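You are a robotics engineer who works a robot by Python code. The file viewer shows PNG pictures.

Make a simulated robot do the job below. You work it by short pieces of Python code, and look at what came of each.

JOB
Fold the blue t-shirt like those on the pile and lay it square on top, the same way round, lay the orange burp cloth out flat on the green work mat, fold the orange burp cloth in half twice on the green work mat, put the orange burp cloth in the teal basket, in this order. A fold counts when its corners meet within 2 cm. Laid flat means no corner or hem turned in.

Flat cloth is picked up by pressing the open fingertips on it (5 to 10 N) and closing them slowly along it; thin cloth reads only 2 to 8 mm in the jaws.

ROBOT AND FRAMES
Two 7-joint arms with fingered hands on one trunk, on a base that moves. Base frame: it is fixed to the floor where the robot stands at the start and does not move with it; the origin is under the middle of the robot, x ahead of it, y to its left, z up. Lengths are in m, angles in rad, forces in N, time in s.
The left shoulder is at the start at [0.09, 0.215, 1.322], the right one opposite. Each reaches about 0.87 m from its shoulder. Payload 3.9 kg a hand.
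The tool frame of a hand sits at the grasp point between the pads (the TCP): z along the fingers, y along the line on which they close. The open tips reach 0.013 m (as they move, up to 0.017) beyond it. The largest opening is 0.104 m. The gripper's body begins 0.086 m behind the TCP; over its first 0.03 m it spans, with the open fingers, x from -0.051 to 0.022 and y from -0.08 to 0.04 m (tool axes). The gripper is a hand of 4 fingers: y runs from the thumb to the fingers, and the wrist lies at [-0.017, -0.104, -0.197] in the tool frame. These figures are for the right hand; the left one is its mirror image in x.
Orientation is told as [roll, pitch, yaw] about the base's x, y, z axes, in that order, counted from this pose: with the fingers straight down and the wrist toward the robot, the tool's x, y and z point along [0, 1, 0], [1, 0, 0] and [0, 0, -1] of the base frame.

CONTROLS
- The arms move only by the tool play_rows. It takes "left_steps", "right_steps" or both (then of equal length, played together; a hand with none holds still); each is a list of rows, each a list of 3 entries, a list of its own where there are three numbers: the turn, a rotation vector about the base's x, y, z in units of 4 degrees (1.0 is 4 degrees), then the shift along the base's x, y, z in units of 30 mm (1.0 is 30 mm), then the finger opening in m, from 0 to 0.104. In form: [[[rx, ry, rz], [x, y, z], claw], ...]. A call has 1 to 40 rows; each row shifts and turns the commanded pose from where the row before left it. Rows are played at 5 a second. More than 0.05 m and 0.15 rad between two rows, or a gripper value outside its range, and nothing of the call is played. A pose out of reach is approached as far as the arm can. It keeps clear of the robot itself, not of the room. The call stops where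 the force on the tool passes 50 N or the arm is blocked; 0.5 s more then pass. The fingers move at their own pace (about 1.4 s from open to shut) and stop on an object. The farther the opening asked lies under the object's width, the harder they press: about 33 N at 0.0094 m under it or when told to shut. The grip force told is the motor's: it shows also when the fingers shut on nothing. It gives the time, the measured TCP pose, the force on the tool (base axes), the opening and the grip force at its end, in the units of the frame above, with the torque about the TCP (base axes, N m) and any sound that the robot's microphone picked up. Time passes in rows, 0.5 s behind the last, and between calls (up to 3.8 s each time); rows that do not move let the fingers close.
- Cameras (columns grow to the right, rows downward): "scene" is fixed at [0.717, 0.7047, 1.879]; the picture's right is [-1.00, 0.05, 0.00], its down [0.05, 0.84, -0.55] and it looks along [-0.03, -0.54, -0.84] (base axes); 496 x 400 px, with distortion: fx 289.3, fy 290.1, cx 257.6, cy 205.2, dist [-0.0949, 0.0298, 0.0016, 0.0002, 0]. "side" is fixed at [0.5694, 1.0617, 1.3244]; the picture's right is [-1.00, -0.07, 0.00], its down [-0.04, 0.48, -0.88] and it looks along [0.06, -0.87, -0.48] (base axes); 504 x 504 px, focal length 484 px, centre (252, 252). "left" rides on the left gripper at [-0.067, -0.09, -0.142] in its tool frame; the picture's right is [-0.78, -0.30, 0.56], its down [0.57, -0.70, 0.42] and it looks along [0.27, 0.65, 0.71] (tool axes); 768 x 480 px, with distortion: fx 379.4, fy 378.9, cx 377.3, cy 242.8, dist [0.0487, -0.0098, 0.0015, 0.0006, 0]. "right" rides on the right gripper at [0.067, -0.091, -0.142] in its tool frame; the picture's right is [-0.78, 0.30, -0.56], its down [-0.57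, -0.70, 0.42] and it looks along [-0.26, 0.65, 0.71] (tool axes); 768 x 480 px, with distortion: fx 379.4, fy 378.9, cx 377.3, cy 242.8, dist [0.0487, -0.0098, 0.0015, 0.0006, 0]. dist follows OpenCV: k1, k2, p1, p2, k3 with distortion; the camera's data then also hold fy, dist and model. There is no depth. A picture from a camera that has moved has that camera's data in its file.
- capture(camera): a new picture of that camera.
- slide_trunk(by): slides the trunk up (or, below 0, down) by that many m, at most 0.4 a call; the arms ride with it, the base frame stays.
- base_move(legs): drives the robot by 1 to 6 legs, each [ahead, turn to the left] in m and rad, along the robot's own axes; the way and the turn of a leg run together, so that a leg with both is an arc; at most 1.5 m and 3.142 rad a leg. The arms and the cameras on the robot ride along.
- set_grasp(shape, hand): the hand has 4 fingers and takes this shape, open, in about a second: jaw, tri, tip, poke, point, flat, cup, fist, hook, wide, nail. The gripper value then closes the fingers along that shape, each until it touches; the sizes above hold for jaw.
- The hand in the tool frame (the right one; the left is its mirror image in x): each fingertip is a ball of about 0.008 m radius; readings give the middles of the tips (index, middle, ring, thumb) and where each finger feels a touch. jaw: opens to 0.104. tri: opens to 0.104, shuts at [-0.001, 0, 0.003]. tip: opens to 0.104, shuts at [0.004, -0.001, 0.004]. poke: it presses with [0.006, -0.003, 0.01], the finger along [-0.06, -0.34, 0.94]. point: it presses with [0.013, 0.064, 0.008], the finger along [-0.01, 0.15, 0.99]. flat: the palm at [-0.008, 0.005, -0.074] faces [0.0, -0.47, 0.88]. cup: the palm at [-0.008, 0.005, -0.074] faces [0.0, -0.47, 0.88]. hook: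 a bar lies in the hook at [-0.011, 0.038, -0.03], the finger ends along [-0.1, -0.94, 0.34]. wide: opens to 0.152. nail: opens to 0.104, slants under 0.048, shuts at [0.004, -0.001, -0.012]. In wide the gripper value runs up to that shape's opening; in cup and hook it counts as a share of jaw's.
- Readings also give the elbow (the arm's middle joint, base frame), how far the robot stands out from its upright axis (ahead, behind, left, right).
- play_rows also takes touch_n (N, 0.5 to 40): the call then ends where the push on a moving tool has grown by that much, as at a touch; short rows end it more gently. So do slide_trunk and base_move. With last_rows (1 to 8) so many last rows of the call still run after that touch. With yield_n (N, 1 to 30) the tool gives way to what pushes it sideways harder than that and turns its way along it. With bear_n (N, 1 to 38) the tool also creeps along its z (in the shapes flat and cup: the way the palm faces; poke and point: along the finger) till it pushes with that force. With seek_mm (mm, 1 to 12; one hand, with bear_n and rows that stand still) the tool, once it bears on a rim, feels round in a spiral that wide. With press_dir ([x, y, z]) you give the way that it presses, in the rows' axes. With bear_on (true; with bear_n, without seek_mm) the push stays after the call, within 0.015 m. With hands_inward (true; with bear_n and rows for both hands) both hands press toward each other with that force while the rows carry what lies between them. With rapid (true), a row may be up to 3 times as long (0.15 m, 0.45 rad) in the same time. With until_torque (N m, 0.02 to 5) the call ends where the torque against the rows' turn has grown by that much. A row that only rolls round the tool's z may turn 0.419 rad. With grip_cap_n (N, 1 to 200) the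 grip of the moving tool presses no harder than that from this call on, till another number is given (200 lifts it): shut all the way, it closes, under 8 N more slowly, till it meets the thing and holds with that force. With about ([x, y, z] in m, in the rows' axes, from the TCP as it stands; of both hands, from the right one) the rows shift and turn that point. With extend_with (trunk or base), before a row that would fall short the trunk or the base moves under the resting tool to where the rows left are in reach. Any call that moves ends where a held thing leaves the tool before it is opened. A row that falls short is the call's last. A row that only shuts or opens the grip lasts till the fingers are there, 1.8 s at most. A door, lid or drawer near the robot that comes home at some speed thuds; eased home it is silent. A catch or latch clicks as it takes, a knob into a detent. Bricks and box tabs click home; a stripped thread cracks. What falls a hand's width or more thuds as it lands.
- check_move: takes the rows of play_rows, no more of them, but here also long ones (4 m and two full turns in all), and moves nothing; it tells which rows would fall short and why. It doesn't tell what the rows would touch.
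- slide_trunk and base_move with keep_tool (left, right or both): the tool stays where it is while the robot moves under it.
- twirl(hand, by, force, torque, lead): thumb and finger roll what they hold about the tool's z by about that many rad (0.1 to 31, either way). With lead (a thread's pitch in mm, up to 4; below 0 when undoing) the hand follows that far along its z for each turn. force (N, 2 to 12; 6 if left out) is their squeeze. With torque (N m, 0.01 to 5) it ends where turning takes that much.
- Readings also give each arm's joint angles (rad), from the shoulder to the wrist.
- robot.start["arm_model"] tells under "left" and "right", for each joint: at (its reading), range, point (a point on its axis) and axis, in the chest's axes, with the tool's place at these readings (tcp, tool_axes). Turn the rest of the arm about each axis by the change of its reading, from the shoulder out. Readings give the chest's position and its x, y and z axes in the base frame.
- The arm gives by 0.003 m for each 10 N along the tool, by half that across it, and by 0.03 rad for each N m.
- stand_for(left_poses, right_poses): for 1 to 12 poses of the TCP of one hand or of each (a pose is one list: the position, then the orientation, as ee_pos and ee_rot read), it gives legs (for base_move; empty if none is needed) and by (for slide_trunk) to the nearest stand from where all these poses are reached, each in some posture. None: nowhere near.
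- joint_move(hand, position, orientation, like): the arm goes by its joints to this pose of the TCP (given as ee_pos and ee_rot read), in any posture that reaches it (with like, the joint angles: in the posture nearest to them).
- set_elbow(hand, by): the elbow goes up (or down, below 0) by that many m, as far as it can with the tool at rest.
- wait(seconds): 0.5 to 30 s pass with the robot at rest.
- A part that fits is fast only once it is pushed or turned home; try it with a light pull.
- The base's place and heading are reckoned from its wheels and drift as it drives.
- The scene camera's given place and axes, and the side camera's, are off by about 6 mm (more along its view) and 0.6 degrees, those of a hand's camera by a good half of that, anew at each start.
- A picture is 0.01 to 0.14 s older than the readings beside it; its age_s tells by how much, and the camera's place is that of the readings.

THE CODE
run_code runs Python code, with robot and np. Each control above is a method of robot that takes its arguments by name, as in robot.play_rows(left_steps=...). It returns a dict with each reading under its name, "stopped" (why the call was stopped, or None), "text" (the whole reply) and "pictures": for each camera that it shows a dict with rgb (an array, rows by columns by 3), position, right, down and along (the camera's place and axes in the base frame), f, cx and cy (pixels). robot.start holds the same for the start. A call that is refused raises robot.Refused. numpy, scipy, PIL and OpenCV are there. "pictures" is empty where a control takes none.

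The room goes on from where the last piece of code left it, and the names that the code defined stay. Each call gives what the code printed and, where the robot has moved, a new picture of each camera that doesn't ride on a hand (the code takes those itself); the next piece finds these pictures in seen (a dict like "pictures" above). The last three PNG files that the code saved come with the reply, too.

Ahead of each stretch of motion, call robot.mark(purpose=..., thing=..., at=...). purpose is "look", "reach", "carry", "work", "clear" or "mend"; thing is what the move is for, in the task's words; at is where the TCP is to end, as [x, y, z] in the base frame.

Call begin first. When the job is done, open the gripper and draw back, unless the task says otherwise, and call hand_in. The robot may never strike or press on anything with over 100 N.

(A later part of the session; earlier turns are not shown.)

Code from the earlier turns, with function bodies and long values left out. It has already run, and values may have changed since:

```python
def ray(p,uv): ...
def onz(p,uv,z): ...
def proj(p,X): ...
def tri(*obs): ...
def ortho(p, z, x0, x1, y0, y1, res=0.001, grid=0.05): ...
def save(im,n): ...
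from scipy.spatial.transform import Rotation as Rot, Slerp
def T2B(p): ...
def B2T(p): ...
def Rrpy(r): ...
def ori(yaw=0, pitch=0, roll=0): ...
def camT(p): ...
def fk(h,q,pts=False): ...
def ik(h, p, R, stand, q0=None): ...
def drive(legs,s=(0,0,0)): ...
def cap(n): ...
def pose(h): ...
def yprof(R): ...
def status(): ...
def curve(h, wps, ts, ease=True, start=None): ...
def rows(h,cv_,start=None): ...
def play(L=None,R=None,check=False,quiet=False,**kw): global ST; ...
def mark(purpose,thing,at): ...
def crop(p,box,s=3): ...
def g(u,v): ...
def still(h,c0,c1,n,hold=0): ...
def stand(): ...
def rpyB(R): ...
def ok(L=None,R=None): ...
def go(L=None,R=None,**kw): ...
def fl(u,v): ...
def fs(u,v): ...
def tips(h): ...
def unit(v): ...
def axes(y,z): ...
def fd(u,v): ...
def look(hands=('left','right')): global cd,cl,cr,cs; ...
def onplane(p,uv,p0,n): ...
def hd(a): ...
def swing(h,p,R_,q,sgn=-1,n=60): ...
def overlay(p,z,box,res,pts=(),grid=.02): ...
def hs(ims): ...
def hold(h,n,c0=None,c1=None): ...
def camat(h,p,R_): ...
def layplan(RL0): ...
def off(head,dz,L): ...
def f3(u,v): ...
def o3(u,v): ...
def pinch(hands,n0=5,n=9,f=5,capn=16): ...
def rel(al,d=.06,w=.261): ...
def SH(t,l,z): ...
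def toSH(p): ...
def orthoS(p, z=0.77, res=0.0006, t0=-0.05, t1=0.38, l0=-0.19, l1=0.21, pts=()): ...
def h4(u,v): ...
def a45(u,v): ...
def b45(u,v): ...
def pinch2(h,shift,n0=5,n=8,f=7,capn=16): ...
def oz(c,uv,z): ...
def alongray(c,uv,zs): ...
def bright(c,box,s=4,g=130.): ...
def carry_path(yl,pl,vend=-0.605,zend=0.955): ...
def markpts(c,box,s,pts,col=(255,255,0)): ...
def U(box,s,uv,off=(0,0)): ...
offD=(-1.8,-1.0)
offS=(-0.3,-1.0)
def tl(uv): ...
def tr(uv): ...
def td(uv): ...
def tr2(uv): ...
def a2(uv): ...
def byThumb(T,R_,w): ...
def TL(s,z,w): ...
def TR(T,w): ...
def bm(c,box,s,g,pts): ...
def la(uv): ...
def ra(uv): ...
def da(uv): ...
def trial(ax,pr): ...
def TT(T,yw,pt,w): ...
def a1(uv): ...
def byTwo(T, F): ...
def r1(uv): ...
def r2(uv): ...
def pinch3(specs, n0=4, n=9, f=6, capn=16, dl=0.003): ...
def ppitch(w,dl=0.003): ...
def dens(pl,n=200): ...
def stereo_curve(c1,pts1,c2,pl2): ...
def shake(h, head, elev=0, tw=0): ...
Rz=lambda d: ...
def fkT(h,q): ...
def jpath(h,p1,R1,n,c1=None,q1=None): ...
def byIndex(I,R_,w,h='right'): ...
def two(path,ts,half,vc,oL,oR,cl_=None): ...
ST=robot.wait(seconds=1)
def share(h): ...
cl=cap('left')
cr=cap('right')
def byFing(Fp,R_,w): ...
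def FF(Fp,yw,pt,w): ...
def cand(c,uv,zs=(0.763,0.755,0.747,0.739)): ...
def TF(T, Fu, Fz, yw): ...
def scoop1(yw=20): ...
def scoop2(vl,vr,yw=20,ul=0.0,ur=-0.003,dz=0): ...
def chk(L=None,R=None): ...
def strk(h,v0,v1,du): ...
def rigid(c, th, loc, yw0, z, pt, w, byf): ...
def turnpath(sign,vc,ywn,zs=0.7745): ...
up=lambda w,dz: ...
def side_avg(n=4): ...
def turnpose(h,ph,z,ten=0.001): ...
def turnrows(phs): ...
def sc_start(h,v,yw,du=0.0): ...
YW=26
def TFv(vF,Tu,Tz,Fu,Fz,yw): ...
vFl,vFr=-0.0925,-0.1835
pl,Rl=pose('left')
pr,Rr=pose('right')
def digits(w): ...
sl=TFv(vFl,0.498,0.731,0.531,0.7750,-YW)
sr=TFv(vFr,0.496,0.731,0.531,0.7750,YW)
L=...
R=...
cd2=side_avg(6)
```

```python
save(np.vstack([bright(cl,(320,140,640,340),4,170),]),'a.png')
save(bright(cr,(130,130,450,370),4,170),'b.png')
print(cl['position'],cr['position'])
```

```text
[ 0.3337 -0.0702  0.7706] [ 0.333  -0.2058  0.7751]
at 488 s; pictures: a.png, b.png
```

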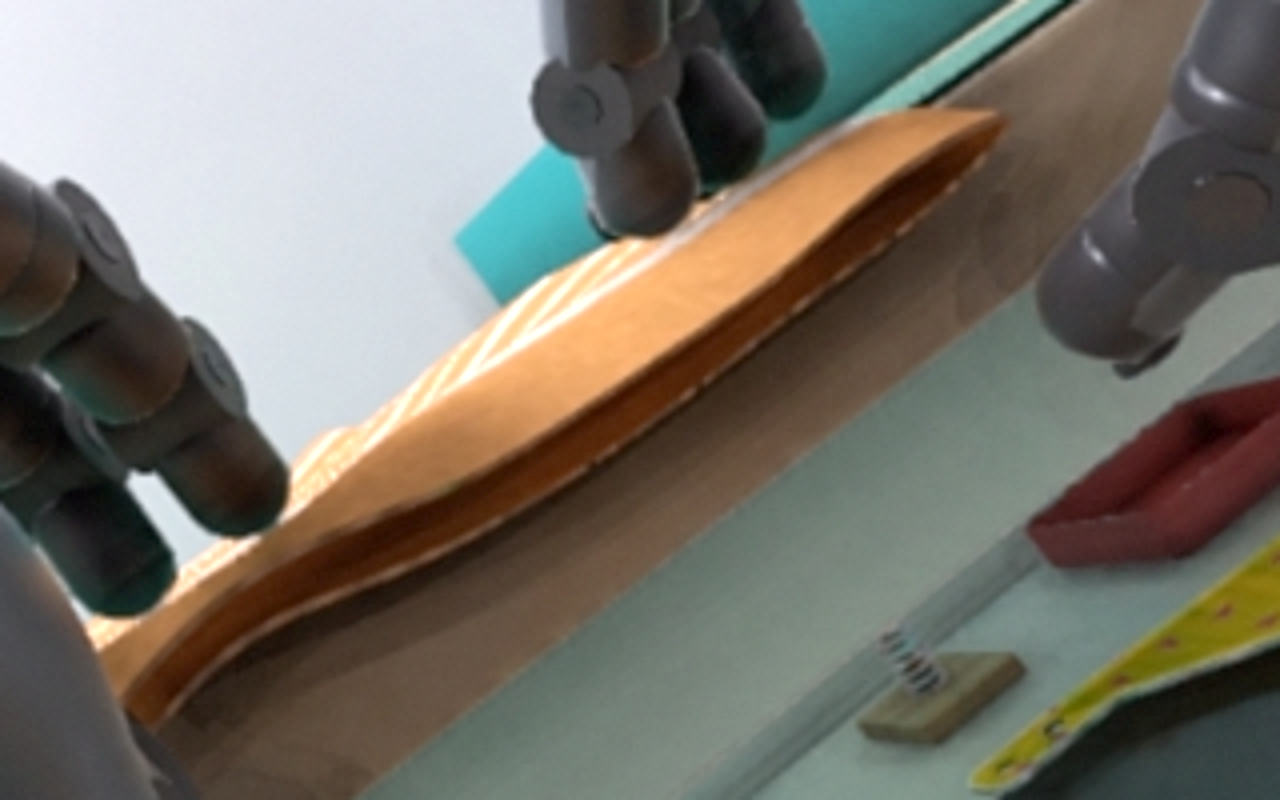

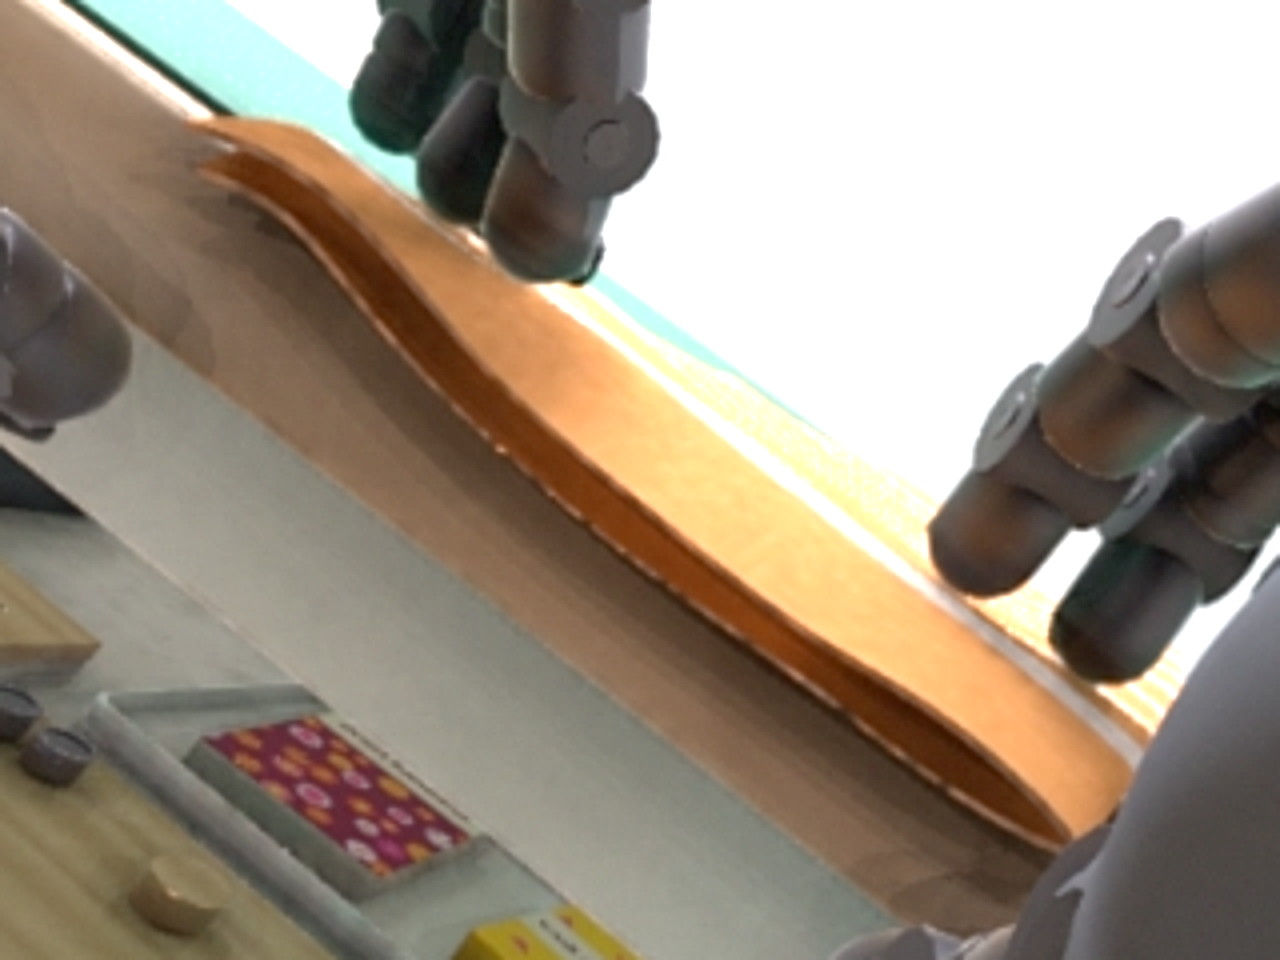

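```python
Lp=lambda x,y:np.array([320+x/4-.5,140+y/4-.5]);Rp=lambda x,y:np.array([130+x/4-.5,130+y/4-.5])
print('crease end',tri((cl,Lp(1002,118)),(cr,Rp(1072,840))))
print('top corner',tri((cd2,np.array([280+440/16-.5,205+655/16-.5])),(cr,Rp(185,123))))
for n,p in [('top',(185,123)),('low',(195,170)),('lowmid',(300,240)),('low2',(400,355))]:
    for v in (-0.069,-0.075): print(n,v,onplane(cr,Rp(*p)[None],np.array([0,v,0]),np.array([0,1.,0])).round(4))
print(proj(cr,tips('left')),Rp(545,225),Rp(70,360))
print(proj(cl,tips('right')),Lp(645,185),Lp(1100,295))
```

```text
crease end (array([ 0.5065, -0.206 ,  0.7542]), [array([4. , 3.7]), array([ 3.2, -5.2])])
top corner (array([ 0.5053, -0.0653,  0.7574]), [array([0.2, 0.5]), array([ 3. , -0.4])])
top -0.069 [[ 0.4994 -0.069   0.7569]]
top -0.075 [[ 0.4921 -0.075   0.7577]]
low -0.069 [[ 0.5056 -0.069   0.7523]]
low -0.075 [[ 0.4981 -0.075   0.7533]]
lowmid -0.069 [[ 0.5308 -0.069   0.7499]]
lowmid -0.075 [[ 0.5221 -0.075   0.751 ]]
low2 -0.069 [[ 0.5707 -0.069   0.7395]]
low2 -0.075 [[ 0.5602 -0.075   0.741 ]]
[[267.4826 186.5513]
 [251.2524 173.585 ]
 [234.5677 157.2076]
 [148.8632 217.306 ]] [265.75 185.75] [147.  219.5]
[[486.1971 188.614 ]
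 [503.9554 176.8916]
 [519.5126 160.1728]
 [610.3026 213.8868]] [480.75 185.75] [594.5  213.25]
at 488 s; pictures: none, as the robot has not moved
```

```python
def scoop3(h,vF,yw,du=0.0):
    a=TFv(vF,0.503+du,0.745,0.528+du,0.7742,yw);b=TFv(vF,0.5035+du,0.754,0.5205+du,0.7745,yw)
    Rf=ori(yw,50);c=(byThumb([0.504+du,vF-0.0103*np.sin(np.radians(yw)),0.7645],Rf,0),Rf,0)
    d=(c[0]+[0.003,0,0.016],ori(yw,46),0)
    return curve(h,[a,b,c,c,d],[4,8,11,14,18])
L=scoop3('left',vFl,-YW);R=scoop3('right',vFr,YW)
mark('work','orange burp cloth',R[-1][0])
go(L,R,grip_cap_n=18)
look();cd2=side_avg(6)
save(crop(cd2,(140,195,340,275),6),'a.png')
save(np.vstack([bright(cl,(300,110,640,340),3.5,170),bright(cr,(128,110,468,340),3.5,170)]),'c.png')
save(crop(cd2,(280,200,335,260),16),'b.png')
print(tips('left'),tips('right'))
```

```text
t 491.5 stopped None
left [ 0.5106 -0.0904  0.788 ] ypr [-25.8  45.8  -0.1] F [-0.9 -0.3  0.3] w 0.0 gf 17.7 elb [0.28 0.29 1.05] q [-0.147, 1.079, -1.285, 1.96, -1.805, -0.969, 2.335]
right [ 0.509  -0.1858  0.7877] ypr [26.7 46.  -0.4] F [1.2 1.7 0.5] w 0.0037 gf 17.9 elb [ 0.04 -0.39  1.03] q [-0.958, 0.216, -0.737, 2.018, -0.244, 0.318, -0.133]
[[ 0.5147 -0.0999  0.7885]
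 [ 0.5228 -0.0839  0.7889]
 [ 0.523  -0.065   0.7879]
 [ 0.5087 -0.0883  0.7795]] [[ 0.513  -0.1757  0.7908]
 [ 0.5208 -0.1922  0.7912]
 [ 0.5248 -0.2112  0.7907]
 [ 0.5058 -0.186   0.7828]]
at 492 s; pictures: scene, side, a.png, c.png, b.png
```

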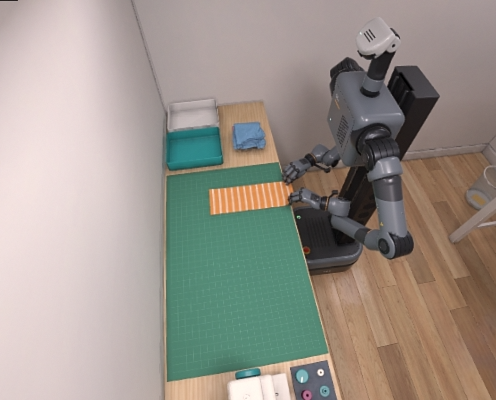

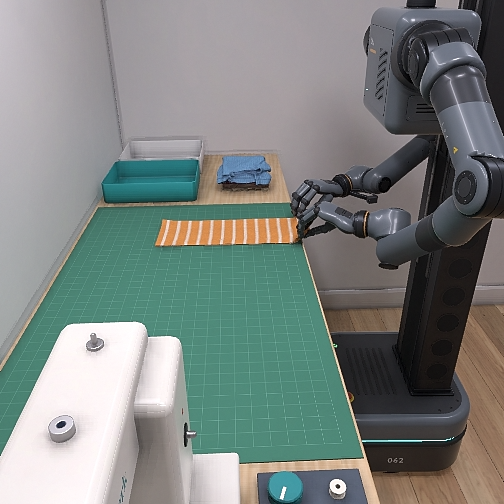

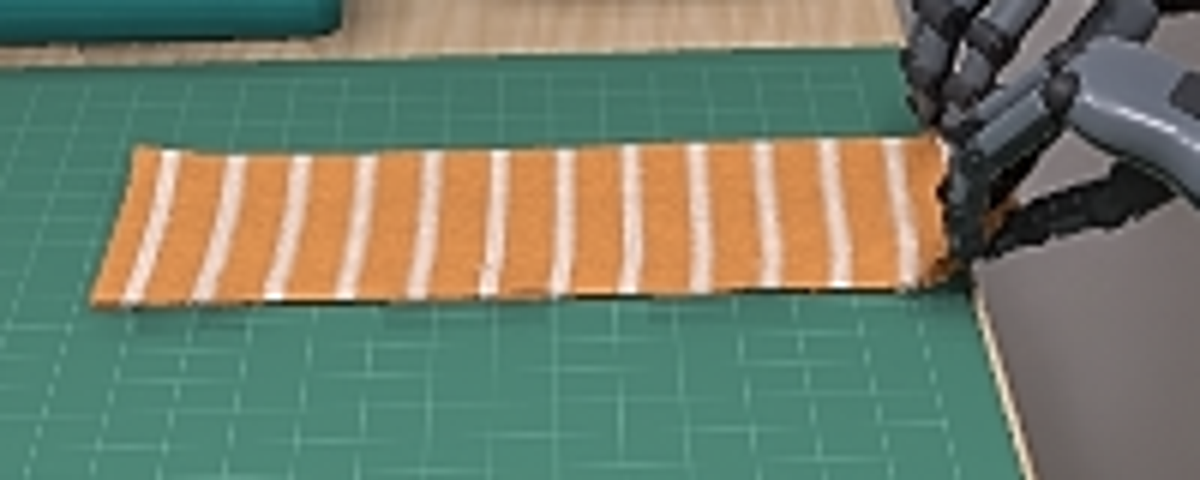

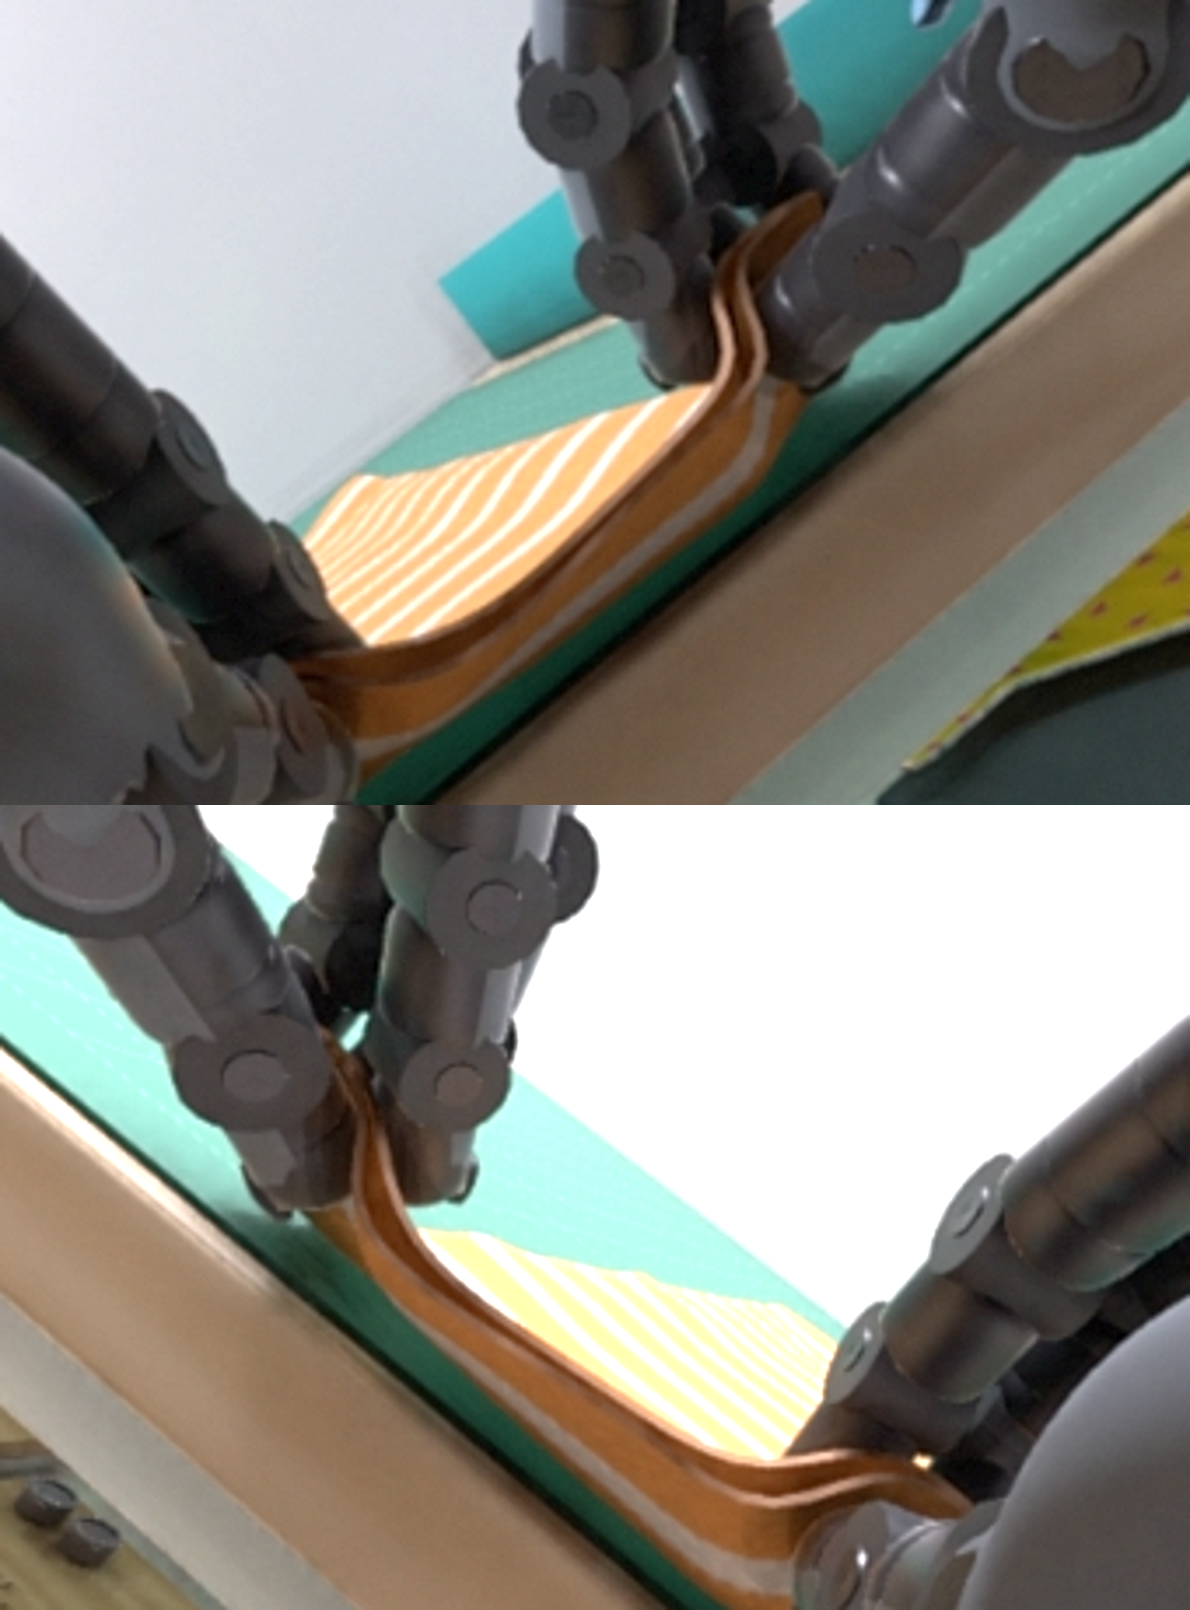

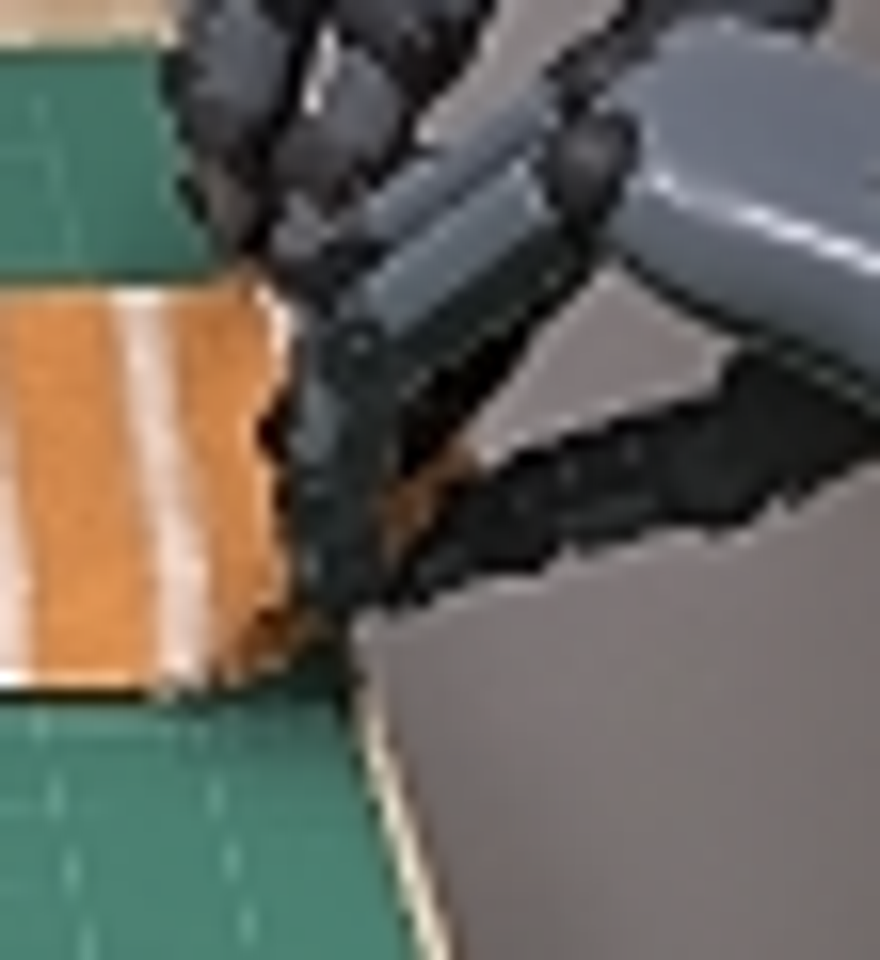

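```python
print('far open',oz(cd2,np.array([140+90/6-.5,195+305/6-.5]),0.767),'far crease',oz(cd2,np.array([140+135/6-.5,195+148/6-.5]),0.778))
Ry=lambda d:Rot.from_euler('y',d,degrees=True).as_matrix()
RH={'left':ori(-YW,46),'right':ori(YW,46)};VH={'left':-0.0900,'right':-0.1862}
def hp(h,u,z,dp,w=0,dv=0): return (np.array([u,VH[h]+dv,z]),Ry(dp)@RH[h],w)
arc=[(0.545,0.826,18),(0.60,0.878,36),(0.68,0.912,52),(0.755,0.895,63),(0.80,0.855,68)]
fin=[(0.835,0.815,70),(0.85,0.795,72),(0.90,0.805,60)]
L=[hp('left',*a) for a in arc+fin];R=[hp('right',*a) for a in arc+fin]
print(chk(L,R))
ft=np.array(ST['right_fingertips']);print(ft)
for r in R[-3:]: print(yprof(r[1]),(r[0]+ft@r[1].T).round(3).tolist())
L=curve('left',L[:5],[4,8,12,16,20]);R=curve('right',R[:5],[4,8,12,16,20])
play(L,R,check=True)
```

```text
far open [ 0.8831 -0.0637  0.767 ] far crease [ 0.8801 -0.1925  0.778 ]
every row is in reach
[[ 0.0072  0.0078  0.0036]
 [-0.011   0.0078  0.0031]
 [-0.0298  0.004   0.0001]
 [ 0.0013 -0.0056  0.0012]]
[ 18.9 -19.9  26. ] [[0.839, -0.176, 0.812], [0.842, -0.193, 0.805], [0.843, -0.212, 0.801], [0.829, -0.186, 0.816]]
[ 19.1 -21.8  26.7] [[0.854, -0.176, 0.792], [0.857, -0.193, 0.785], [0.857, -0.212, 0.781], [0.844, -0.186, 0.797]]
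[ 18.  -10.4  22.7] [[0.905, -0.176, 0.803], [0.909, -0.193, 0.797], [0.91, -0.212, 0.793], [0.894, -0.186, 0.805]]
left_steps 20 max step 0.02322723951398596 max turn 0.1018232532150673
right_steps 20 max step 0.02322723951398596 max turn 0.10359165129372788
every row is in reach
left fingertips at the last pose, as now bent (base frame): [[0.807, -0.011, 0.853], [0.809, 0.005, 0.845], [0.807, 0.024, 0.844], [0.796, -0.001, 0.854]]
right fingertips at the last pose, as now bent (base frame): [[0.82, -0.089, 0.852], [0.825, -0.105, 0.845], [0.827, -0.124, 0.842], [0.811, -0.1, 0.856]]
at 492 s; pictures: scene, side
```

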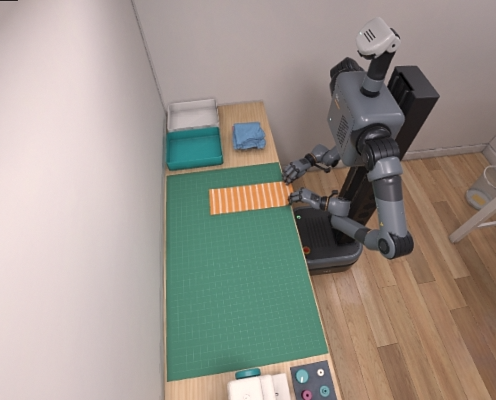

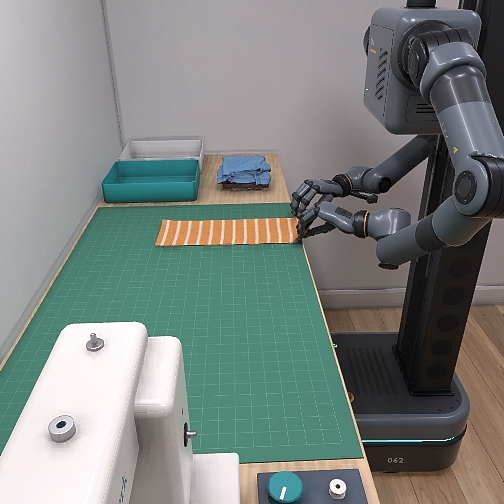

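```python
mark('work','orange burp cloth',[0.85,-0.186,0.795])
go(L,R)
look();cd2=side_avg(6)
save(crop(cd2,(135,160,295,270),8),'a.png')
save(np.hstack([cl['rgb'],cr['rgb']]),'c.png')
print(tips('left'),tips('right'))
```

```text
t 496.0 stopped None
left [ 0.7992 -0.0895  0.8557] ypr [-18.9 -18.  -25.3] F [-0.7 -1.1 -0.4] w 0.0 gf 17.6 elb [0.53 0.24 1.15] q [1.026, 1.004, -1.292, 1.721, 1.419, -0.798, 0.805]
right [ 0.8007 -0.1867  0.8555] ypr [ 18.4 -18.3  25.3] F [ 0.3  0.9 -0.1] w 0.0042 gf 17.7 elb [ 0.47 -0.43  0.98] q [0.576, 0.232, -0.482, 1.52, 0.724, -1.428, 0.536]
[[ 0.8012 -0.099   0.8522]
 [ 0.8046 -0.0831  0.8448]
 [ 0.8039 -0.0642  0.8442]
 [ 0.7917 -0.0879  0.8547]] [[ 0.8052 -0.1767  0.8529]
 [ 0.8083 -0.1933  0.8459]
 [ 0.809  -0.2123  0.8421]
 [ 0.795  -0.1868  0.8568]]
at 496 s; pictures: scene, side, a.png, c.png
```

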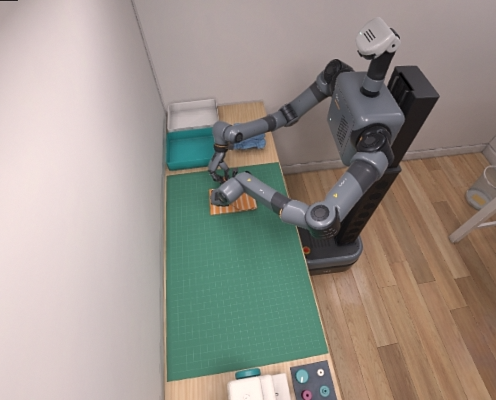

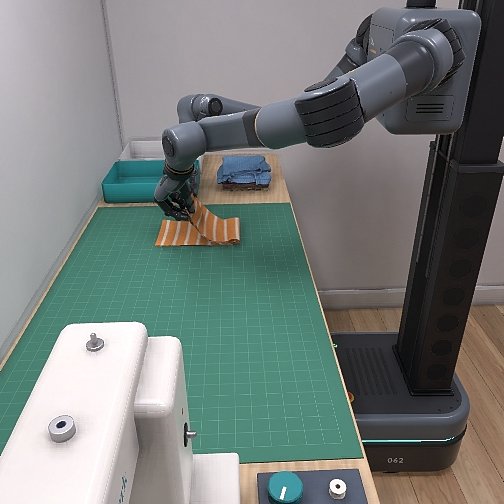

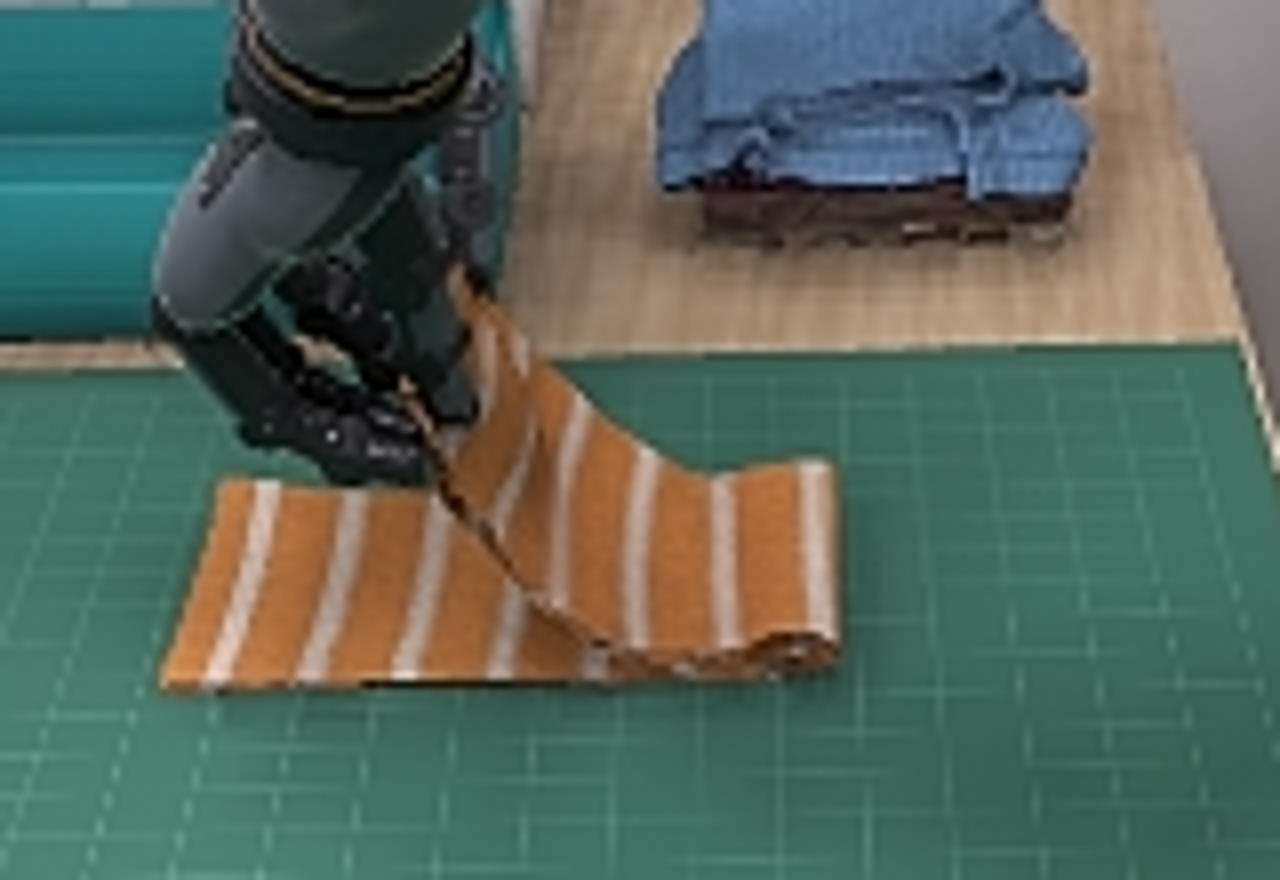

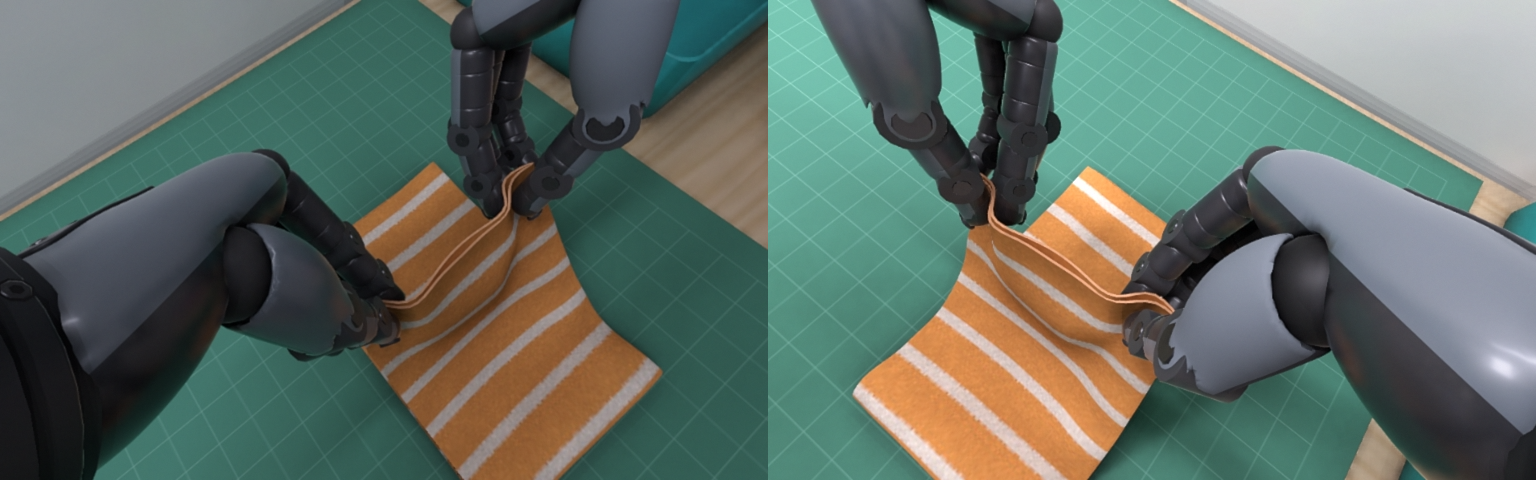

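```python
S=lambda x,y:np.array([135+x/8-.5,160+y/8-.5])
print('side far open',oz(cd2,S(162,687),0.767),'crease',onplane(cd2,S(838,652)[None],np.array([0,-0.068,0]),np.array([0,1.,0])))
print('R cam far open',oz(cr,np.array([1087-768,166.5]),0.769),tri((cr,np.array([1087-768,166.5])),(cd2,S(162,687))))
print('L cam far crease',oz(cl,np.array([433,162.]),0.772),tri((cl,np.array([433,162.])),(cd2,S(220,480))))
print('2nd crease open',tri((cr,np.array([853-768,393.])),(cd2,S(838,645))),'closed',tri((cl,np.array([662,374.])),(cd2,S(832,465))))
save(hs([overlay(cl,0.769,(0.64,0.92,-0.24,-0.04),0.0004),overlay(cr,0.769,(0.64,0.92,-0.24,-0.04),0.0004)]),'a.png')
save(np.vstack([bright(cl,(340,130,600,350),4,190),bright(cr,(170,140,430,360),4,230)]),'b.png')
```

```text
side far open [ 0.8824 -0.0635  0.767 ] crease [[ 0.6747 -0.068   0.7729]]
R cam far open [ 0.8849 -0.0692  0.769 ] (array([ 0.8847, -0.0677,  0.7654]), [array([-1.2,  1.5]), array([-0.7, -0.2])])
L cam far crease [ 0.8863 -0.2078  0.772 ] (array([ 0.8846, -0.2077,  0.771 ]), [array([1.4, 2.1]), array([-0.7, -0.3])])
2nd crease open (array([ 0.6746, -0.0729,  0.7729]), [array([ 0.1, -0.1]), array([-0., -0.])]) closed (array([ 0.6785, -0.2106,  0.7693]), [array([7.3, 3.9]), array([-1.3,  0.6])])
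at 496 s; pictures: a.png, b.png
```

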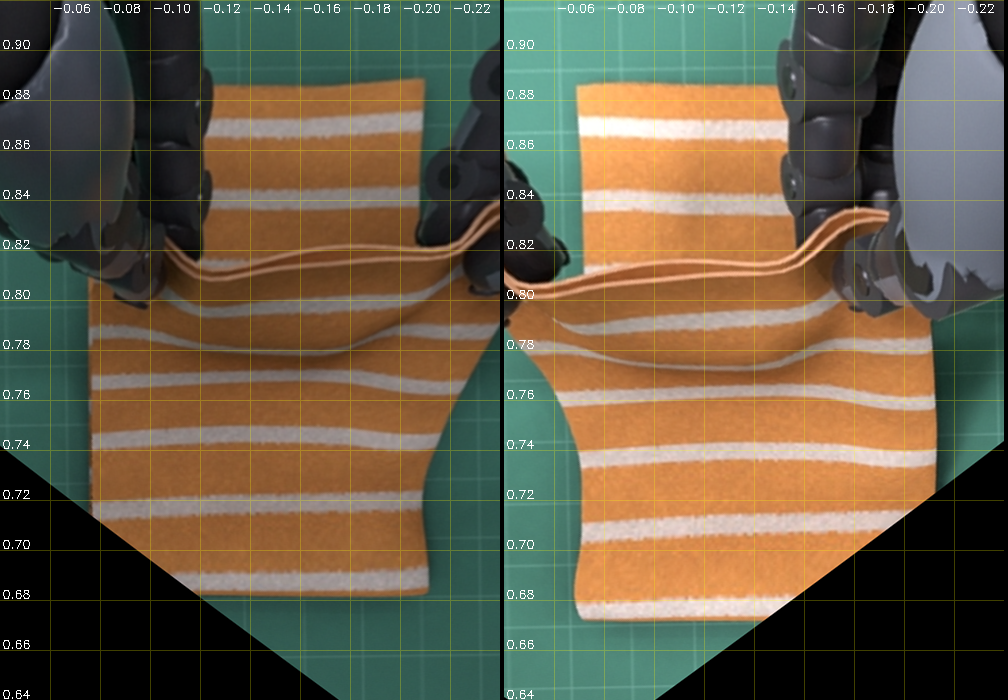

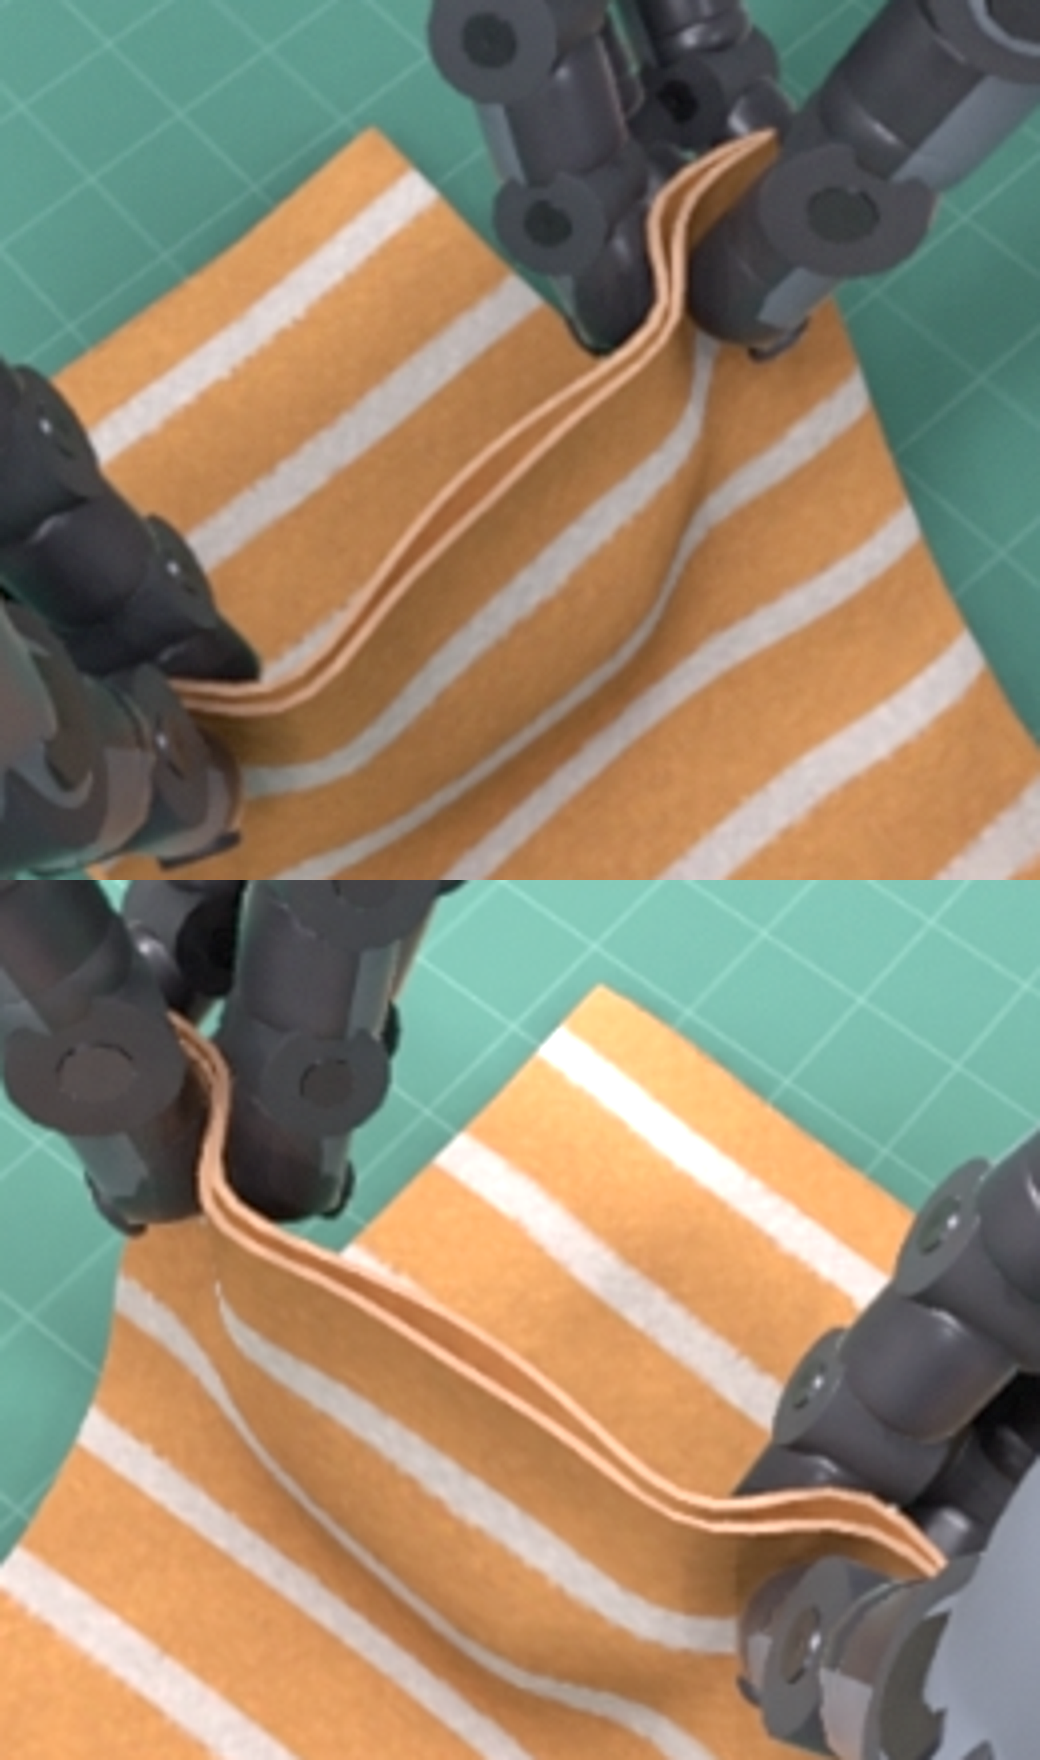

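```python
seq=[(0.830,0.852,70),(0.848,0.823,73),(0.855,0.798,74)]
L=curve('left',[hp('left',*a) for a in seq],[4,8,12]);R=curve('right',[hp('right',*a) for a in seq],[4,8,12])
go(L,R)
look();cd2=side_avg(6)
save(crop(cd2,(140,195,260,260),10),'a.png')
save(hs([overlay(cl,0.776,(0.66,0.92,-0.24,-0.04),0.0004),overlay(cr,0.776,(0.66,0.92,-0.24,-0.04),0.0004)]),'b.png')
save(np.hstack([cl['rgb'],cr['rgb']]),'c.png')
print(tips('left'),tips('right'))
```

```text
t 499.1 stopped None
left [ 0.8562 -0.09    0.7981] ypr [-19.5 -24.1 -27.2] F [ 0.2 -0.8 -0.4] w 0.0 gf 18.3 elb [0.56 0.16 1.12] q [1.047, 0.677, -1.244, 1.148, 1.641, -0.911, 0.456]
right [ 0.856  -0.1854  0.7987] ypr [ 19.6 -23.4  27.7] F [0.4 0.7 0.8] w 0.0042 gf 17.5 elb [ 0.53 -0.4   1.04] q [0.857, 0.195, -0.597, 0.935, 0.977, -1.22, 0.377]
[[ 0.8578 -0.0995  0.7944]
 [ 0.8604 -0.0836  0.7867]
 [ 0.8596 -0.0647  0.7862]
 [ 0.8486 -0.0878  0.7971]] [[ 0.8601 -0.1754  0.7957]
 [ 0.8626 -0.1919  0.7884]
 [ 0.8631 -0.2109  0.7843]
 [ 0.8515 -0.1866  0.8002]]
at 499 s; pictures: scene, side, a.png, b.png, c.png
```

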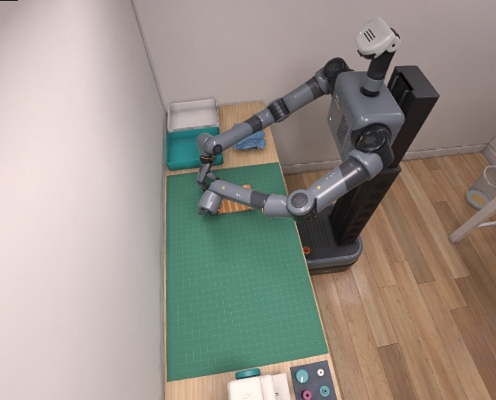

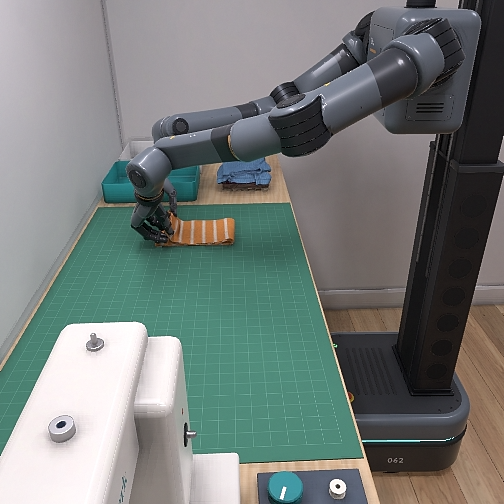

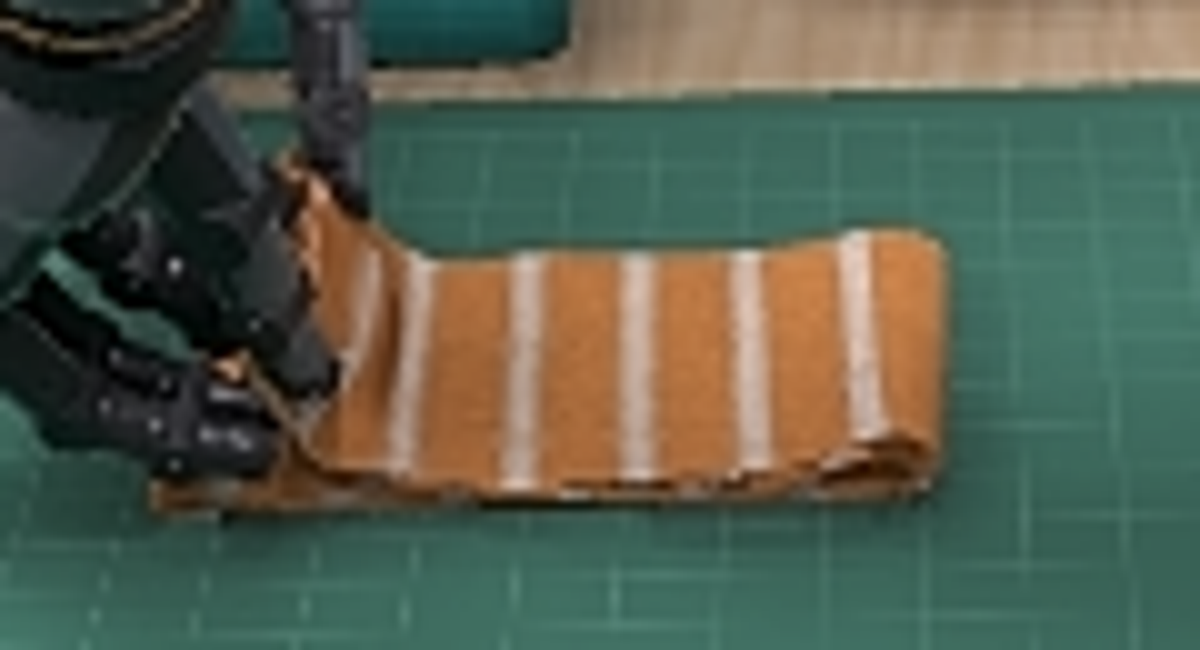

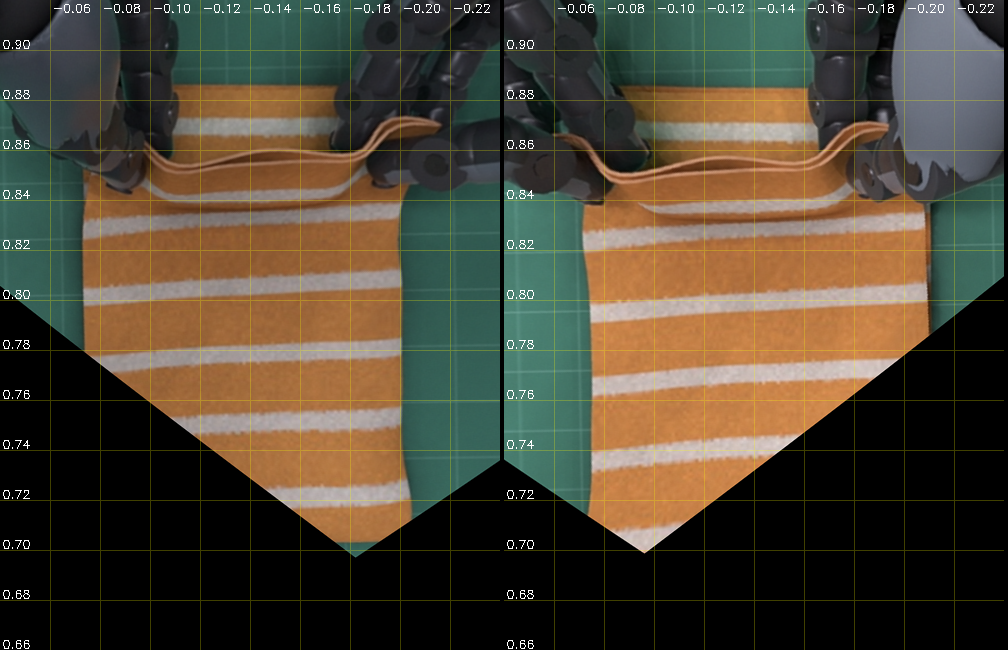

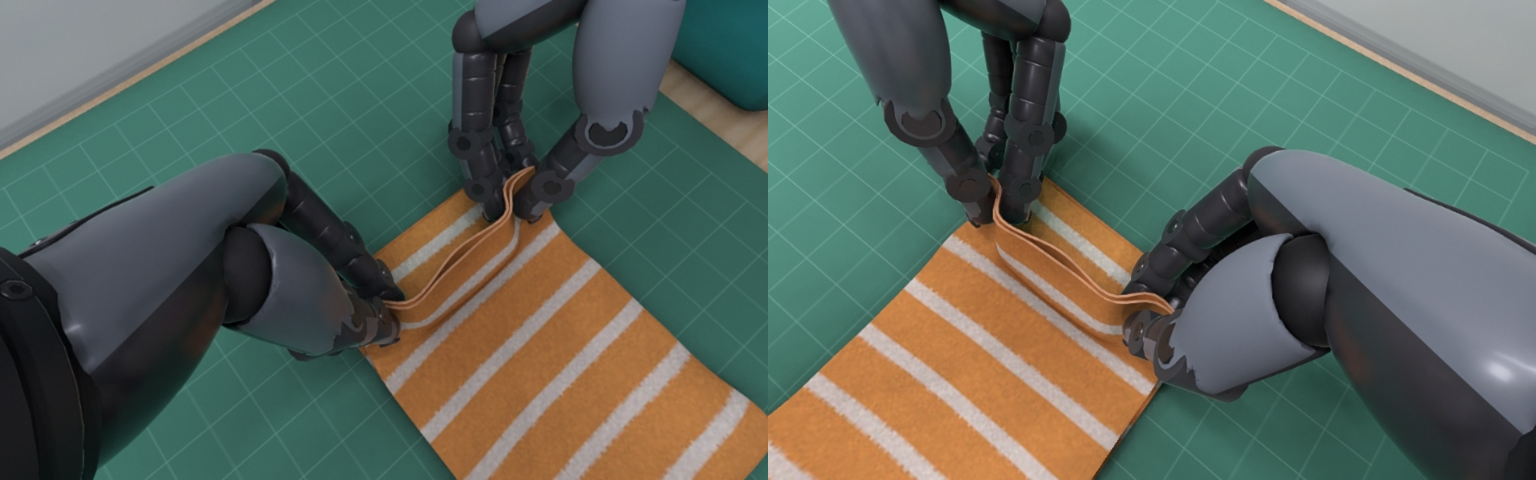

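```python
mark('clear','orange burp cloth',[0.895,-0.19,0.85])
def rel(h,du):
    s=1 if h=='left' else -1
    return curve(h,[hp(h,0.855+du,0.797,74,0),hp(h,0.856+du,0.798,74,0.008),hp(h,0.867+du,0.804,70,0.024,-0.002*s),hp(h,0.897,0.812,62,0.03,0),hp(h,0.895,0.855,56,0.03,0.012*s)],[2,4,7,11,15])
L=rel('left',0.004);R=rel('right',-0.001)
go(L,R)
look();cd2=side_avg(6)
save(crop(cd2,(140,195,260,260),10),'a.png')
save(hs([overlay(cl,0.776,(0.66,0.92,-0.24,-0.04),0.0004),overlay(cr,0.776,(0.66,0.92,-0.24,-0.04),0.0004)]),'b.png')
save(np.hstack([cl['rgb'],cr['rgb']]),'c.png')
```

```text
t 503.0 stopped None
left [ 0.8929 -0.0758  0.8554] ypr [-17.6  -6.2 -21.8] F [-0.   0.7 -0.1] w 0.0312 gf 0.1 elb [0.55 0.2  1.14] q [1.049, 0.874, -1.265, 1.436, 1.382, -0.661, 0.625]
right [ 0.8938 -0.1981  0.8548] ypr [17.5 -6.9 21.1] F [-0.  -0.2  0.5] w 0.0304 gf 0.0 elb [ 0.52 -0.44  1.02] q [0.771, 0.293, -0.585, 1.237, 0.799, -1.11, 0.429]
at 503 s; pictures: scene, side, a.png, b.png, c.png
```

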